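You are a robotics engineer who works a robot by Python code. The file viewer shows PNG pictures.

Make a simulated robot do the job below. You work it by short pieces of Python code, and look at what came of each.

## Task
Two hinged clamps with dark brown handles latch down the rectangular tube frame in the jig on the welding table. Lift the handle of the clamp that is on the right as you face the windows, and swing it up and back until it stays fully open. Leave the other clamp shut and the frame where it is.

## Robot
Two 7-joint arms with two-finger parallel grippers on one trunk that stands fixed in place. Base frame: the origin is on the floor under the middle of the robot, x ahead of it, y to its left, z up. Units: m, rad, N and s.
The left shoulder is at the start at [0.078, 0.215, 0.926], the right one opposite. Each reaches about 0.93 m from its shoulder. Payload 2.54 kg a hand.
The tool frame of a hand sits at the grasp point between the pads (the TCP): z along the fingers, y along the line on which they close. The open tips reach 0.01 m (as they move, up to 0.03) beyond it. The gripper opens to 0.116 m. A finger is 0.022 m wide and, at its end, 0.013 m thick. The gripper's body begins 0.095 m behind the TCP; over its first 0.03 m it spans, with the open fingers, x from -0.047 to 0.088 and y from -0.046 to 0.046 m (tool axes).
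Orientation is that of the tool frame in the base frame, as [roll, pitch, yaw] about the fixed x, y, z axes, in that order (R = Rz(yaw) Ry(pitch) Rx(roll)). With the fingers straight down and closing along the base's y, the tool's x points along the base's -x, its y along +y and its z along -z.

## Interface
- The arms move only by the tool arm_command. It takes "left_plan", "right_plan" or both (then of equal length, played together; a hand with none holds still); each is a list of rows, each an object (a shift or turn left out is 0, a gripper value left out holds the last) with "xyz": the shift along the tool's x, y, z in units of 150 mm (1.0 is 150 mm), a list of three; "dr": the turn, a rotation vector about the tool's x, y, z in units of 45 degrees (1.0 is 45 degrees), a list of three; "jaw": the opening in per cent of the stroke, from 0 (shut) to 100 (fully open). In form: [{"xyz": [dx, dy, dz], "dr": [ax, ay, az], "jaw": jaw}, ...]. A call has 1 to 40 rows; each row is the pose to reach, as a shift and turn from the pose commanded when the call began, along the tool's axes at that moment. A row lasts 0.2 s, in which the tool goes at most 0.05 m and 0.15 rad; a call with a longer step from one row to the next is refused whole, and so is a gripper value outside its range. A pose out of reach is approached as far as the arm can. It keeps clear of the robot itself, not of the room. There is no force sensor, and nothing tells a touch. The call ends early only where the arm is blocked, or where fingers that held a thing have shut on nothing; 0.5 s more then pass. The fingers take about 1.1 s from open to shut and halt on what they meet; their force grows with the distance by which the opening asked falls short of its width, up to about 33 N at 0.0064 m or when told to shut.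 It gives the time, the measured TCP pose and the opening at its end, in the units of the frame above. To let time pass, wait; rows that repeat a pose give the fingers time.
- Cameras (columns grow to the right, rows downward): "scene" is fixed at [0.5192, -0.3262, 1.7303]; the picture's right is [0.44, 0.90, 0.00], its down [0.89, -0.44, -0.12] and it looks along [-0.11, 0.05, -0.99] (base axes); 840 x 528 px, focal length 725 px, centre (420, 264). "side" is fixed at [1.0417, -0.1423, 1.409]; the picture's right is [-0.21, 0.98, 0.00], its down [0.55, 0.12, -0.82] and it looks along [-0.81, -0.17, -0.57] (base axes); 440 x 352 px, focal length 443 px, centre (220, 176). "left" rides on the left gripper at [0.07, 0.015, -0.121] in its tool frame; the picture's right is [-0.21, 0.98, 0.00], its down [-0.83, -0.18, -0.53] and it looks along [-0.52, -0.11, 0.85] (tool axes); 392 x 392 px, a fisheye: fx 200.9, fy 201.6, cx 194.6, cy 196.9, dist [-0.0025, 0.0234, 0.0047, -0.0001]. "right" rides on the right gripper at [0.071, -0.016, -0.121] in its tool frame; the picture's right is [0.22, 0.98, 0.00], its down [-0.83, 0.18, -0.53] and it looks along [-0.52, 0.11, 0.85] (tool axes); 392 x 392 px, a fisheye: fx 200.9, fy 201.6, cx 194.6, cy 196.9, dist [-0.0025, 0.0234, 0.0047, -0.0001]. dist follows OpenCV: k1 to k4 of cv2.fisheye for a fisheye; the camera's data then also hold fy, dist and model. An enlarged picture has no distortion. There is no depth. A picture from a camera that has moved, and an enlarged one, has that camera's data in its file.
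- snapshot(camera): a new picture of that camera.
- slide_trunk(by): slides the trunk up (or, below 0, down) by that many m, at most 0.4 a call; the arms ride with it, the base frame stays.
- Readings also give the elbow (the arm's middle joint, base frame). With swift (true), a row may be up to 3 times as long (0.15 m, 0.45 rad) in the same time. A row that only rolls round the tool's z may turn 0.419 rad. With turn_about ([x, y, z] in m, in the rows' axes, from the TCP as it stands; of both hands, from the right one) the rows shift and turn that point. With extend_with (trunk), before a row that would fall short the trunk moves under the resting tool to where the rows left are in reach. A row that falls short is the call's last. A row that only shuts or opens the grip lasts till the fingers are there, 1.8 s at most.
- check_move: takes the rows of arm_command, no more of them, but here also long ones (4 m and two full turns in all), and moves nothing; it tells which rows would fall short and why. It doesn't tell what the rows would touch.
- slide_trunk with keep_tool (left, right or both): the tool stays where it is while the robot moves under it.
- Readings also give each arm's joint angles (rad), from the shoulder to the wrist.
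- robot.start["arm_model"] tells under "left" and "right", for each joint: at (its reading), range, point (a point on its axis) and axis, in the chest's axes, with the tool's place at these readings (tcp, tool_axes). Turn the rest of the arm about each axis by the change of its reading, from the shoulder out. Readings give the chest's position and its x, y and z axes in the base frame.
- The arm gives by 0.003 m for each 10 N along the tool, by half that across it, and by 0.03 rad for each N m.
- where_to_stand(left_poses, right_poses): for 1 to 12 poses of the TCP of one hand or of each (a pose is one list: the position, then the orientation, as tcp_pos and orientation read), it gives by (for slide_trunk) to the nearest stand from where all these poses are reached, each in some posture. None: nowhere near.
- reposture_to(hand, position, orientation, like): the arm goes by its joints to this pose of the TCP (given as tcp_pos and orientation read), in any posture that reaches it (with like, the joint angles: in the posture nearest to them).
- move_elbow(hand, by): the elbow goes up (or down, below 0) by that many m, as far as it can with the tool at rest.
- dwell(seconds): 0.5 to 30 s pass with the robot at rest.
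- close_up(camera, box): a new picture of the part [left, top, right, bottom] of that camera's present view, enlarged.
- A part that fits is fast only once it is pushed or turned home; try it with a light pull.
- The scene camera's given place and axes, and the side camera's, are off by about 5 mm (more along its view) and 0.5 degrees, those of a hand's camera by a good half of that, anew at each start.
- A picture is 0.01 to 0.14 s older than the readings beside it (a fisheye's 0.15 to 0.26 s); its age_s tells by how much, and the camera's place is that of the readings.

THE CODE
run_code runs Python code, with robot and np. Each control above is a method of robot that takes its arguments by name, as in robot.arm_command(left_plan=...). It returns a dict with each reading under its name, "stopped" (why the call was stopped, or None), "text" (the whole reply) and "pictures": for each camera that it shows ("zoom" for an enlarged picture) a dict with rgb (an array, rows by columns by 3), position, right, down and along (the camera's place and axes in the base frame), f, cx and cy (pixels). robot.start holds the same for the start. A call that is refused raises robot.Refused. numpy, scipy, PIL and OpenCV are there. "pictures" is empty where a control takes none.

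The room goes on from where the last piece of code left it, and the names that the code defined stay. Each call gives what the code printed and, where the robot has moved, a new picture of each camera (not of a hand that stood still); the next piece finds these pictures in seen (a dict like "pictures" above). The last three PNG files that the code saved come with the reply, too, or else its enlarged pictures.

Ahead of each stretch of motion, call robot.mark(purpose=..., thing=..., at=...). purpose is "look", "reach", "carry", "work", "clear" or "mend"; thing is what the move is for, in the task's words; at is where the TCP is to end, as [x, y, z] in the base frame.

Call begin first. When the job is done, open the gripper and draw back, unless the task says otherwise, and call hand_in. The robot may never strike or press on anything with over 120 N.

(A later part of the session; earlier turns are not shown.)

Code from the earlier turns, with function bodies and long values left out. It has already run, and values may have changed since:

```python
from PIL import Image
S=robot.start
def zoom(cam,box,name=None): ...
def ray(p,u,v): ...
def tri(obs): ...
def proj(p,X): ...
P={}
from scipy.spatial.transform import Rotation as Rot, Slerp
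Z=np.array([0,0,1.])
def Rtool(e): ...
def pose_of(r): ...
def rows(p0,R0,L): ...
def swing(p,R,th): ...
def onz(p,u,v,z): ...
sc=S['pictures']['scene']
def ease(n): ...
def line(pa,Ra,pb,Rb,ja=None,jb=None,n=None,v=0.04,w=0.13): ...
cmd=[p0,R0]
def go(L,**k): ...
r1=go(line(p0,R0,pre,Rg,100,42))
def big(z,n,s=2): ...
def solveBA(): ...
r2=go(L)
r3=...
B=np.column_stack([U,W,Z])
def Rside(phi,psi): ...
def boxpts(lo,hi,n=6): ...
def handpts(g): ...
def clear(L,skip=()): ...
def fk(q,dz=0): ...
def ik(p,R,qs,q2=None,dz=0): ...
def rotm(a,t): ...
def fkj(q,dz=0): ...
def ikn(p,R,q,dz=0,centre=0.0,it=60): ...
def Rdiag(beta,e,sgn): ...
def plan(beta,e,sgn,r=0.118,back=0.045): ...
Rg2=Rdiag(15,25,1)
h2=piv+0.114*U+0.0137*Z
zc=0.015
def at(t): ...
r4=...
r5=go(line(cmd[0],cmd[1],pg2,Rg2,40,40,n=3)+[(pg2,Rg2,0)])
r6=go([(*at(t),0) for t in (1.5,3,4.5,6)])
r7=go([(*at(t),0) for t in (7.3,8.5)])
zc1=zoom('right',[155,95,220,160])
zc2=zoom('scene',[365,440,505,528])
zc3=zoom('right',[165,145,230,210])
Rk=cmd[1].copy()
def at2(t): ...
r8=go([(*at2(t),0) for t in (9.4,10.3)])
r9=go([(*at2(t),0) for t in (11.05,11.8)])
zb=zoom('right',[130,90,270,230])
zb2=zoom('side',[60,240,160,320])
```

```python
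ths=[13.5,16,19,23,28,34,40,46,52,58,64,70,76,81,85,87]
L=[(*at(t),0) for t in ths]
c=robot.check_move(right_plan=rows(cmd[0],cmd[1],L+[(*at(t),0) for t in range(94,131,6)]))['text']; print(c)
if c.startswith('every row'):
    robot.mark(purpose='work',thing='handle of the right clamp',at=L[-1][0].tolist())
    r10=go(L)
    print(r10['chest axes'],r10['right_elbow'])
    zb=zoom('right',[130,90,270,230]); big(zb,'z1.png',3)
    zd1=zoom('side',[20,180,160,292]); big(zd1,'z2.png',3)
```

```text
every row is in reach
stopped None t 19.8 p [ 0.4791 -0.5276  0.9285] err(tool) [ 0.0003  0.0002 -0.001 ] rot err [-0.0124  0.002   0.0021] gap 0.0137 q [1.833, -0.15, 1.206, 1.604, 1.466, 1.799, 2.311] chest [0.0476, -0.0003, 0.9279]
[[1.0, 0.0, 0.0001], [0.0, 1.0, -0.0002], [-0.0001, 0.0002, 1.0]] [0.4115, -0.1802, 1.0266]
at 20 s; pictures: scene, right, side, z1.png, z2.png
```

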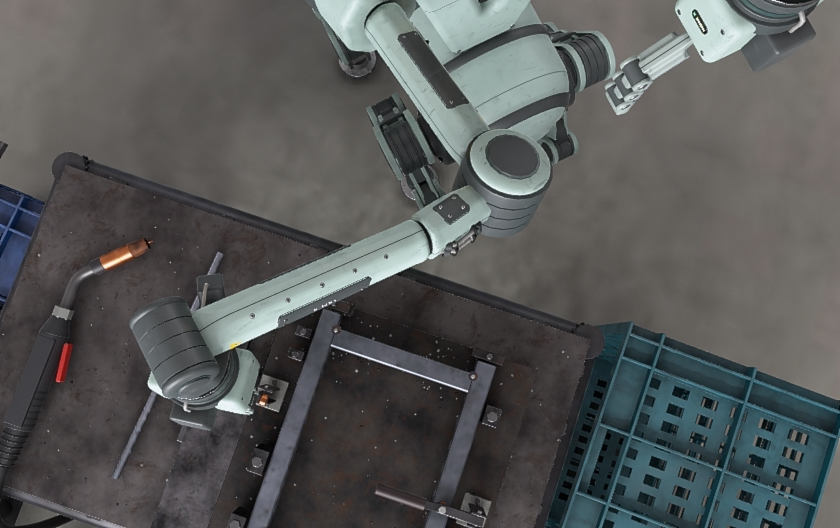

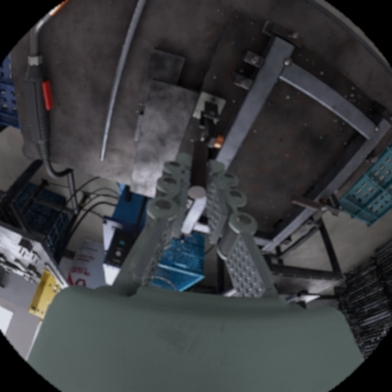

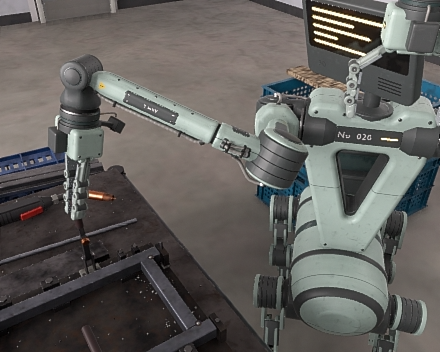

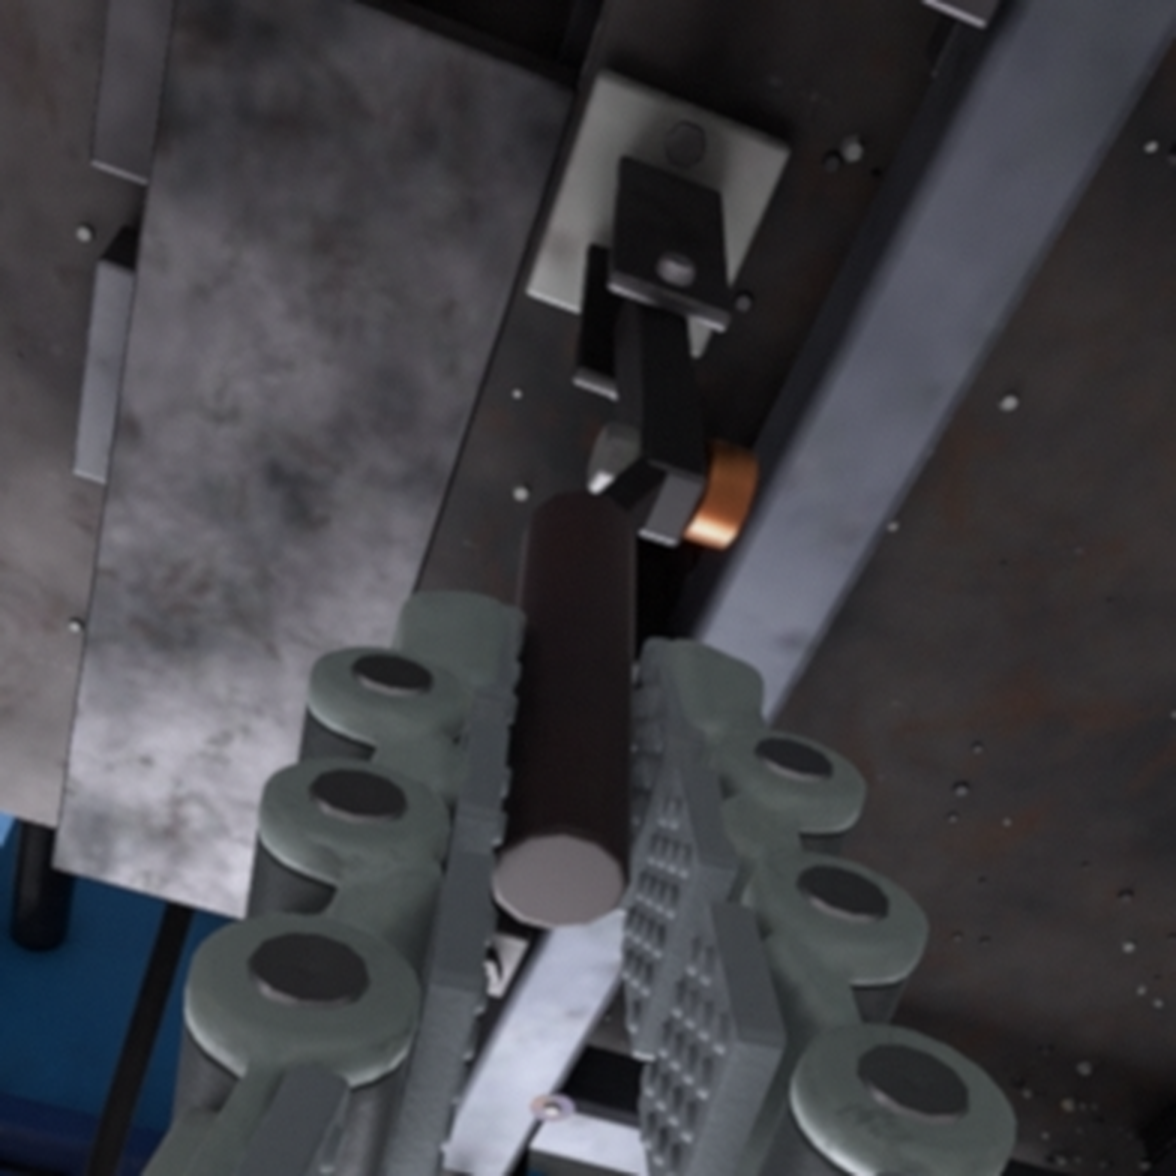

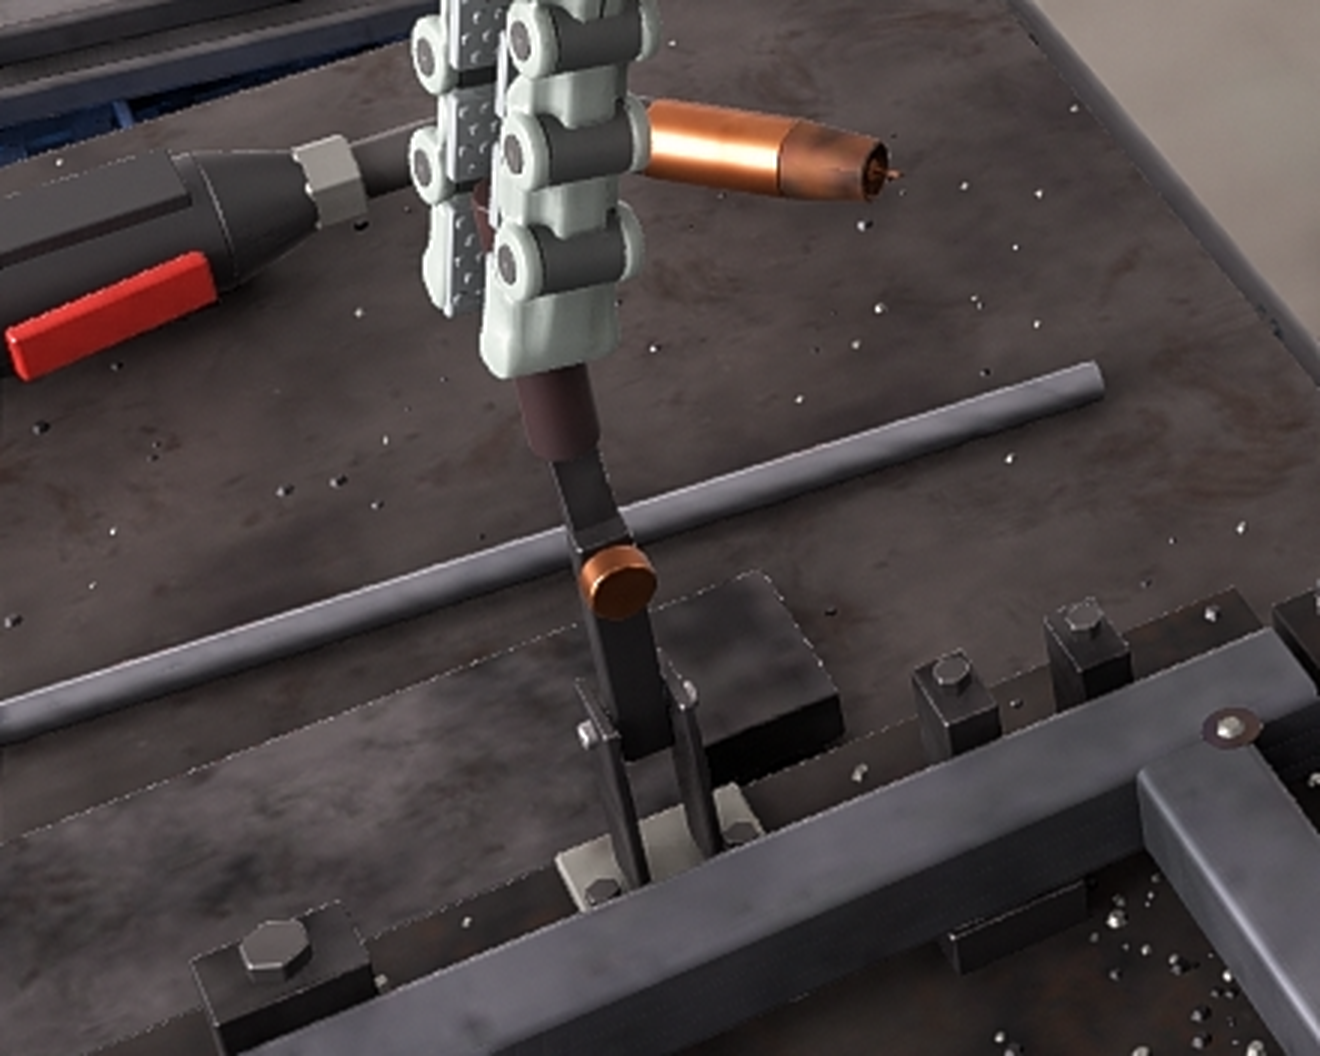

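```python
th=87
robot.mark(purpose='work',thing='handle of the right clamp',at=at(110)[0].tolist())
while th<130:
    th+=5
    r11=go([(*at(th),0)])
    p,R=pose_of(r11); e=R.T@(p-cmd[0]); print(th,e,r11['chest axes'][2])
    if r11['stopped'] or e[1]>0.0025: break
zb=zoom('right',[130,90,270,230]); big(zb,'z1.png',3)
zd1=zoom('side',[20,180,160,292]); big(zd1,'z2.png',3)
```

```text
stopped None t 20.5 p [ 0.471  -0.5363  0.9264] err(tool) [ 0.0002 -0.0005 -0.    ] rot err [-0.0094  0.0018  0.001 ] gap 0.0137 q [1.916, -0.122, 1.293, 1.62, 1.447, 1.768, 2.285] chest [0.0478, -0.0001, 0.9275]
92 [ 0.0002 -0.0005 -0.    ] [0.0002, 0.0004, 1.0]
stopped None t 21.2 p [ 0.4634 -0.5433  0.9245] err(tool) [ 0.0005  0.0004 -0.0003] rot err [-0.0088  0.0036  0.0013] gap 0.0137 q [2.0, -0.084, 1.379, 1.63, 1.431, 1.738, 2.258] chest [0.0476, -0.0, 0.9276]
97 [ 0.0005  0.0004 -0.0003] [-0.0002, 0.0006, 1.0]
stopped None t 21.9 p [ 0.4557 -0.5515  0.9195] err(tool) [ 0.0006 -0.0005  0.0015] rot err [-0.0082  0.003  -0.0002] gap 0.0137 q [2.059, -0.038, 1.428, 1.639, 1.435, 1.738, 2.231] chest [0.0481, -0.0004, 0.9267]
102 [ 0.0006 -0.0005  0.0015] [0.0004, 0.0003, 1.0]
stopped None t 22.5 p [ 0.4539 -0.554   0.9188] err(tool) [-0.0009  0.0074  0.001 ] rot err [ 0.0091  0.0057 -0.0105] gap 0.0139 q [2.11, -0.002, 1.478, 1.644, 1.435, 1.73, 2.208] chest [0.0481, 0.0015, 0.9266]
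107 [-0.0009  0.0074  0.001 ] [0.0012, 0.0018, 1.0]
at 22 s; pictures: scene, right, side, z1.png, z2.png
```

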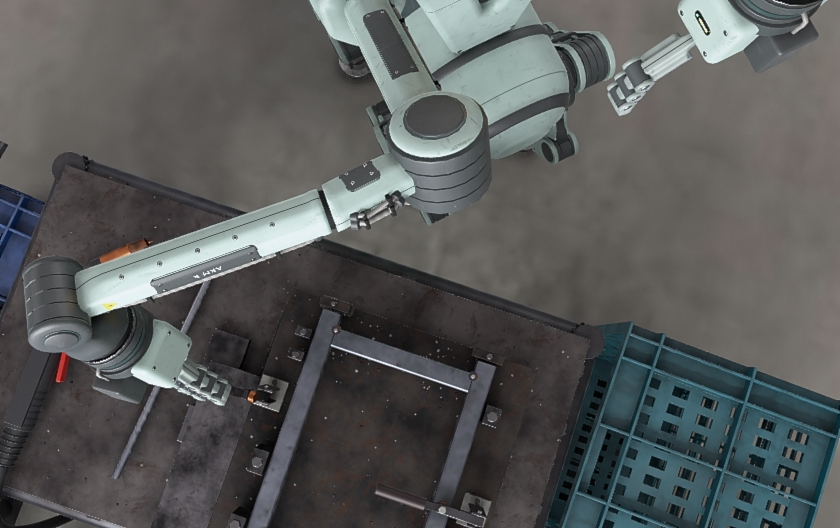

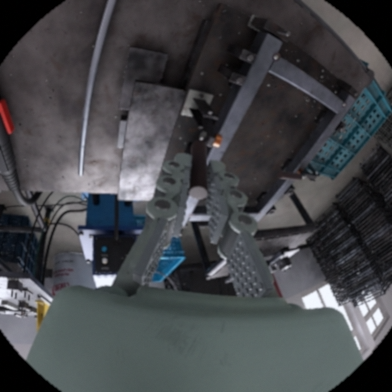

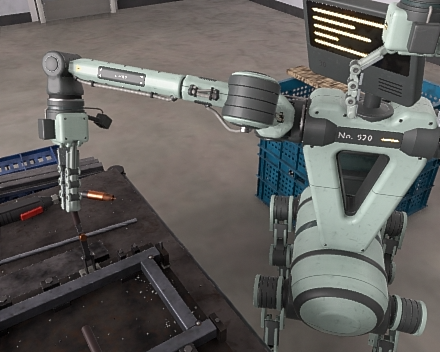

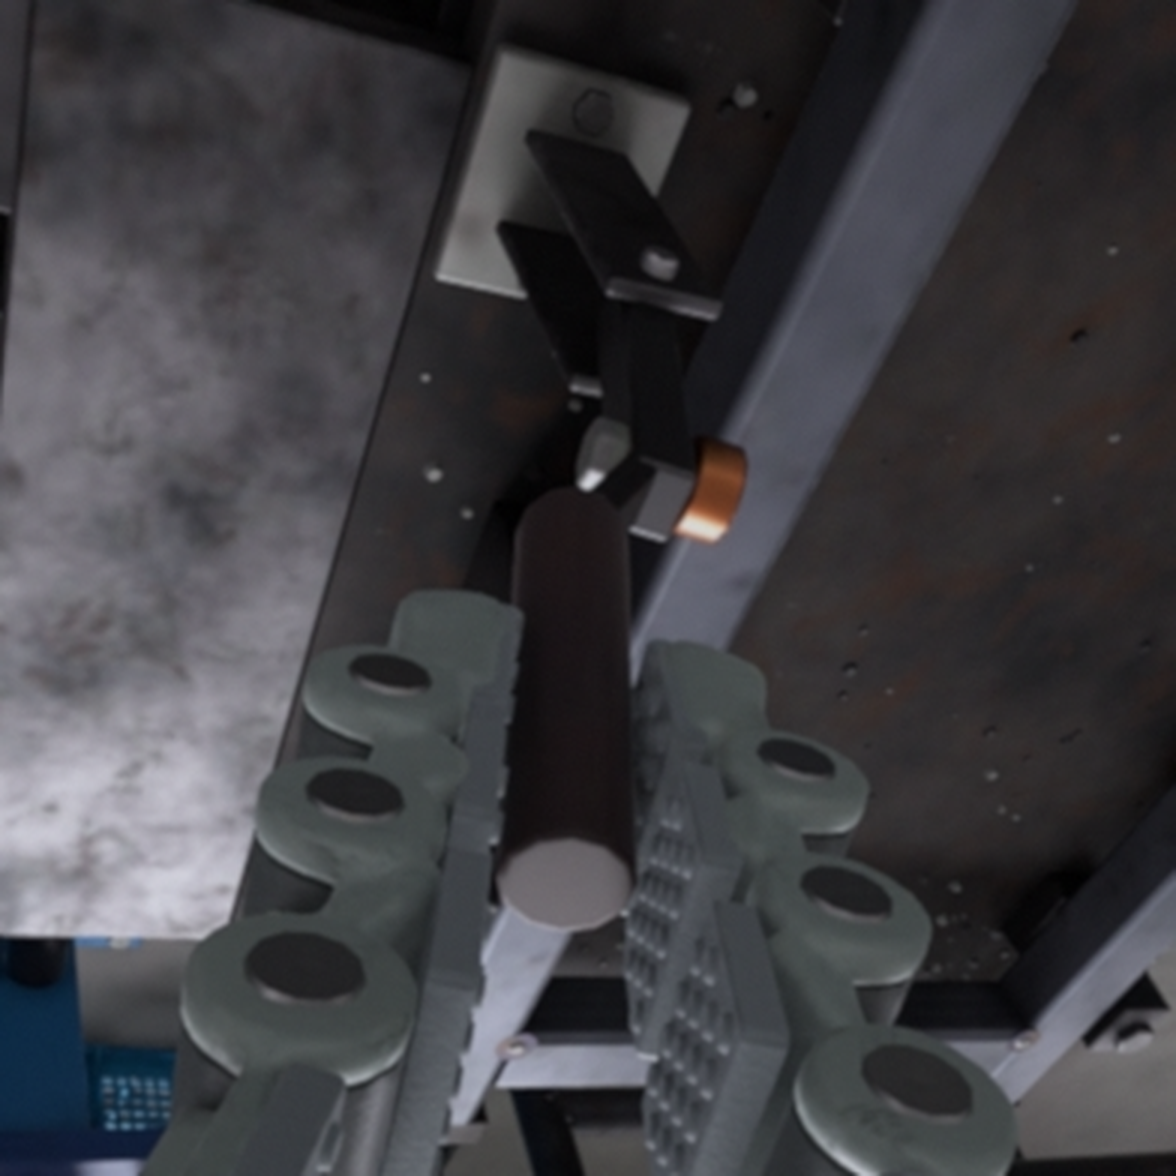

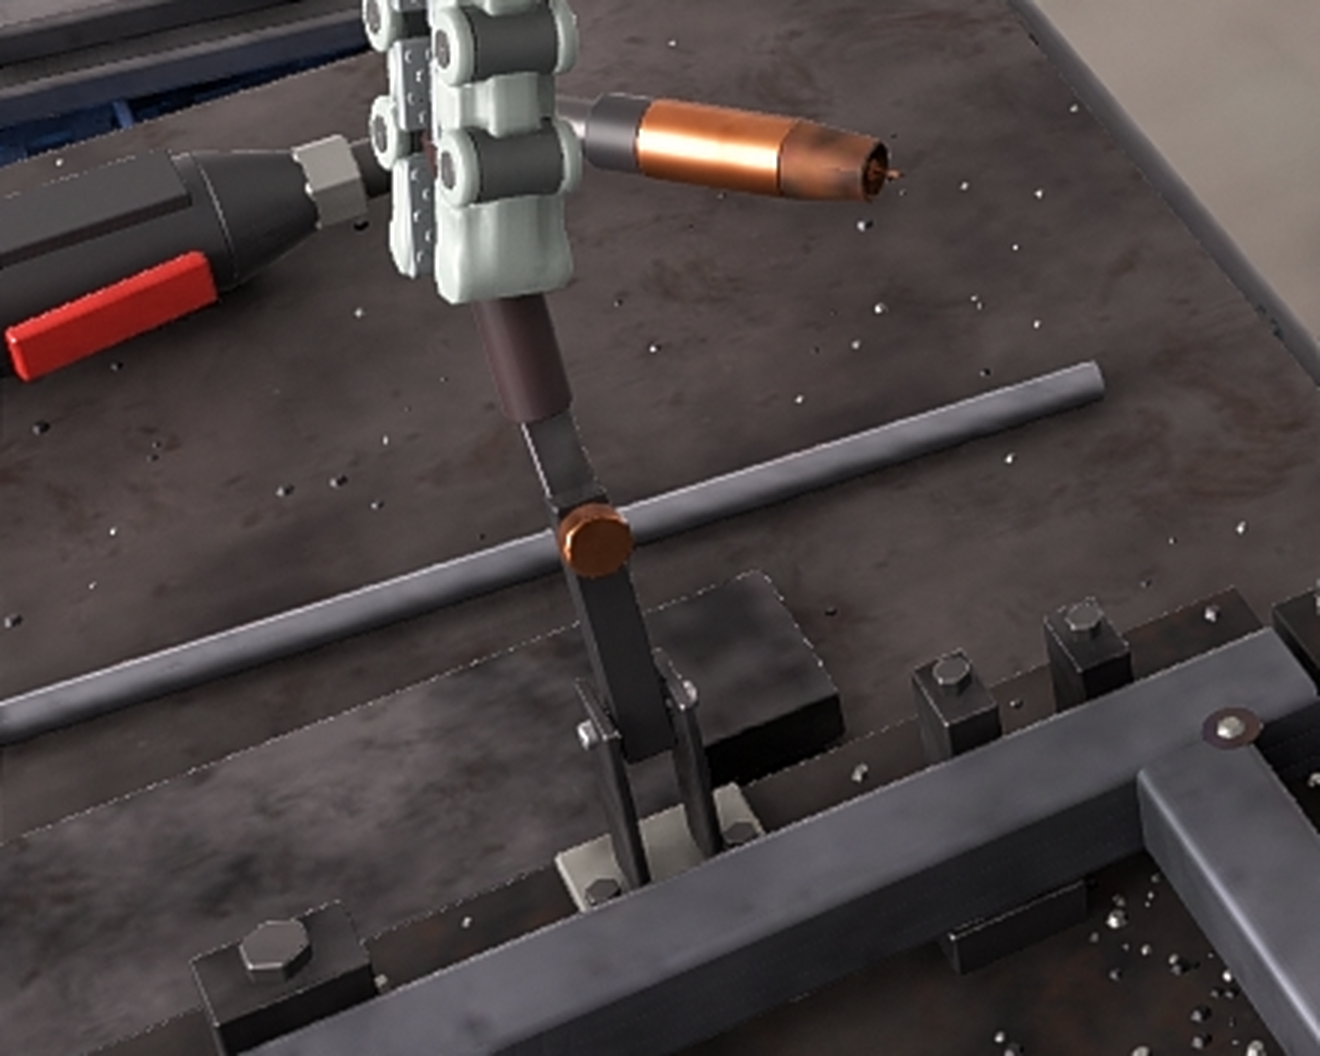

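```python
zw=zoom('right',[290,255,392,357]); big(zw,'z1.png',2)
zs_hold=zoom('scene',[190,350,330,438])
pa,Ra=at(103.8); pend=pa-0.11*Ra[:,2]
robot.mark(purpose='clear',thing='handle of the right clamp',at=pend.tolist())
L=[(pa,Ra,0),(pa,Ra,45)]+line(pa,Ra,pend,Ra,45,100,n=5)
print(robot.check_move(right_plan=rows(cmd[0],cmd[1],L))['text'])
r12=go(L)
zs_end=zoom('scene',[190,350,330,438])
Image.fromarray(np.vstack([zs_hold['rgb'],zs_end['rgb']])).save('z2.png')
zd1=zoom('side',[20,180,160,292]); big(zd1,'z3.png',3)
print({a:(b if a!='rgb' else b.shape) for a,b in zw.items()})
```

```text
every row is in reach
stopped None t 25.0 p [ 0.4105 -0.5607  1.0212] err(tool) [ 0.0002 -0.0023 -0.0002] rot err [-0.0033  0.0019  0.0012] gap 0.1161 q [2.372, 0.002, 1.456, 1.496, 1.162, 1.752, 2.309] chest [0.0479, 0.0001, 0.9273]
{'position': array([ 0.3447, -0.528 ,  1.0053]), 'right': array([0.415 , 0.8734, 0.2549]), 'down': array([ 0.4763, -0.4472,  0.7571]), 'along': array([ 0.7752, -0.1928, -0.6016]), 'f': 215.0, 'cx': -69.2, 'cy': -69.2, 'age_s': 0.212, 'rgb': (392, 392, 3)}
at 25 s; pictures: scene, right, side, z1.png, z2.png, z3.png
```

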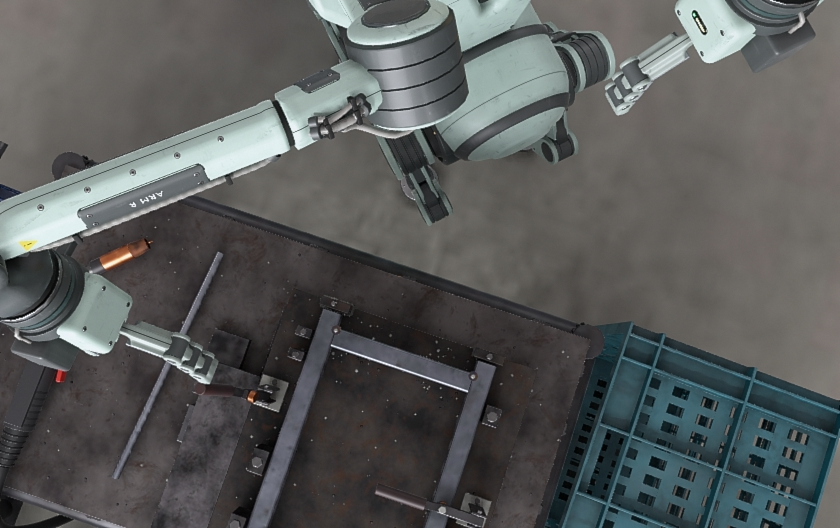

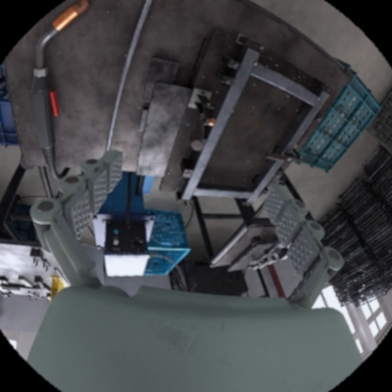

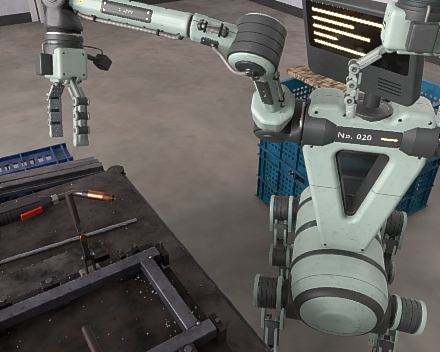

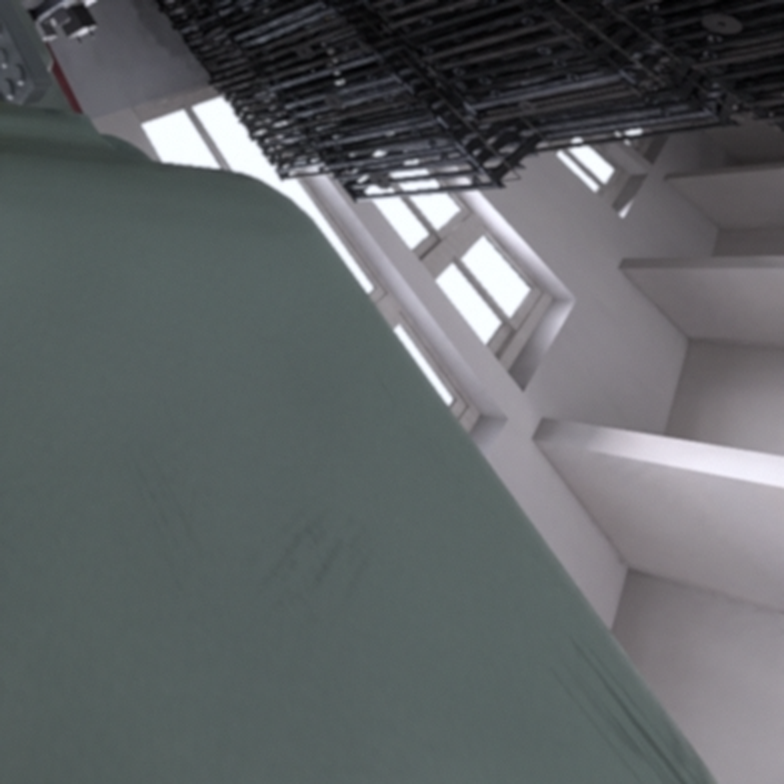

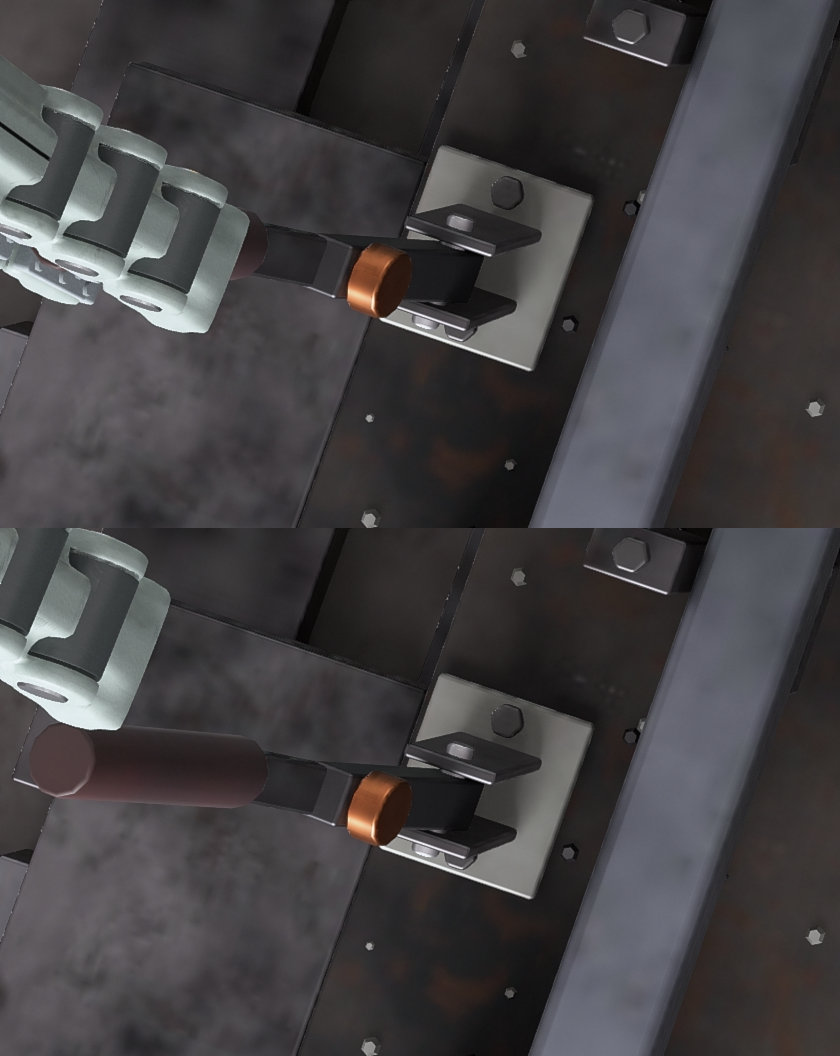

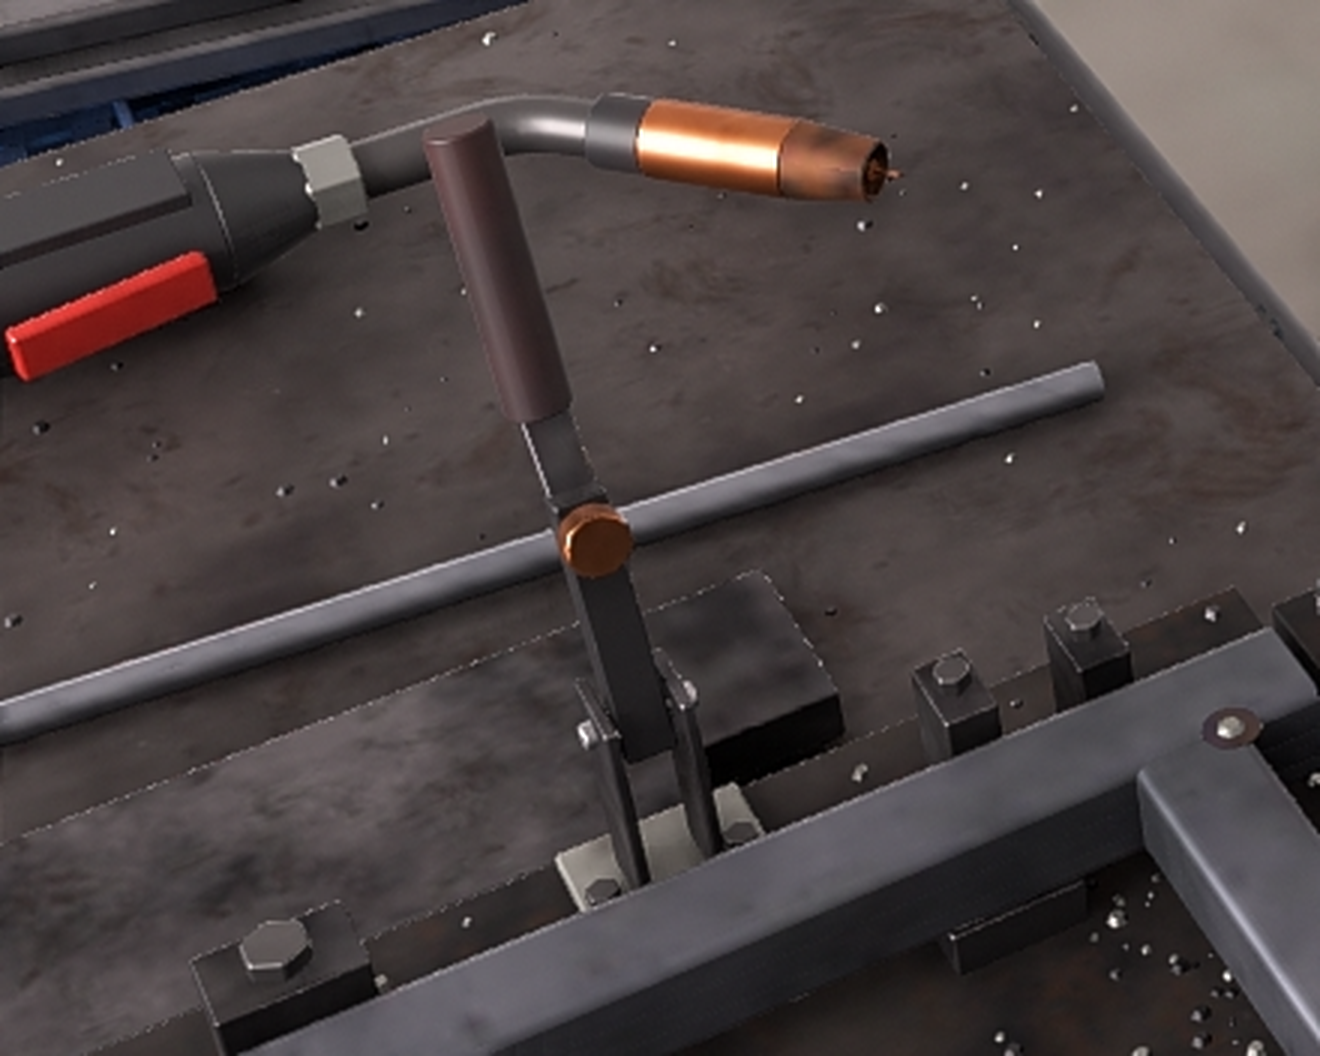

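```python
a,b=ray(zw,535/2,437/2),ray(zw,665/2,178/2); d=np.cross(np.cross(a,b),Z); print('wall runs along',d/np.linalg.norm(d),B.T@a,B.T@b)
tip=tri([(zs_end,62,760-528),(zd1,458/3,131/3)])[0]-(P['pinA']+P['pinB'])/2; v=B.T@tip
print('open angle',np.degrees(np.arctan2(v[2],v[0])-np.arctan2(.0143,.1303)))
now=robot.snapshot(camera='scene')['pictures']['scene']['rgb']
Image.fromarray(np.hstack([sc['rgb'][280:528,200:540],now[280:528,200:540]])).resize((1700,620),Image.LANCZOS).save('z1.png')
```

```text
wall runs along [ 0.707   0.7072 -0.    ] [0.8141 0.4603 0.354 ] [0.9487 0.251  0.1925]
open angle 108.35661226266424
at 25 s; pictures: z1.png
```

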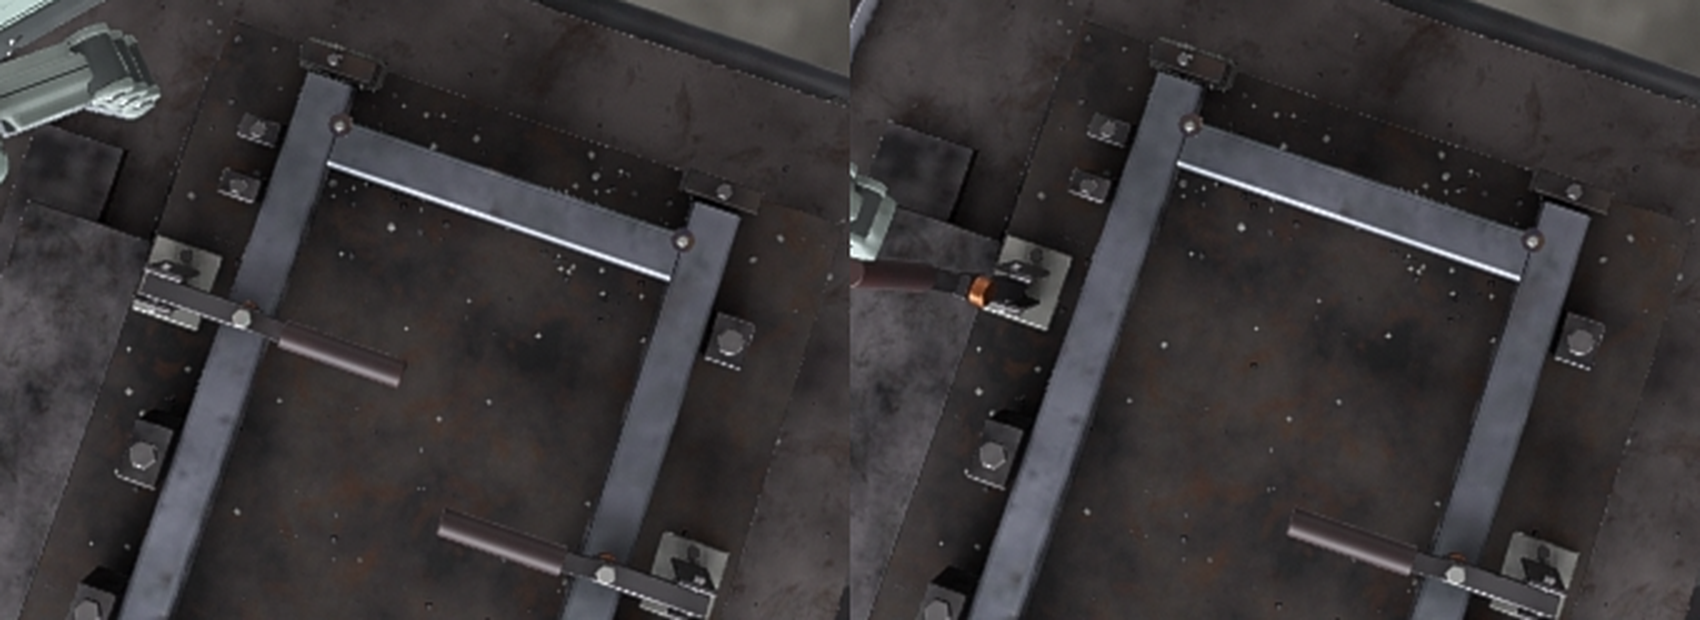

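Request:
hand_in()

```text
Handed in.
```

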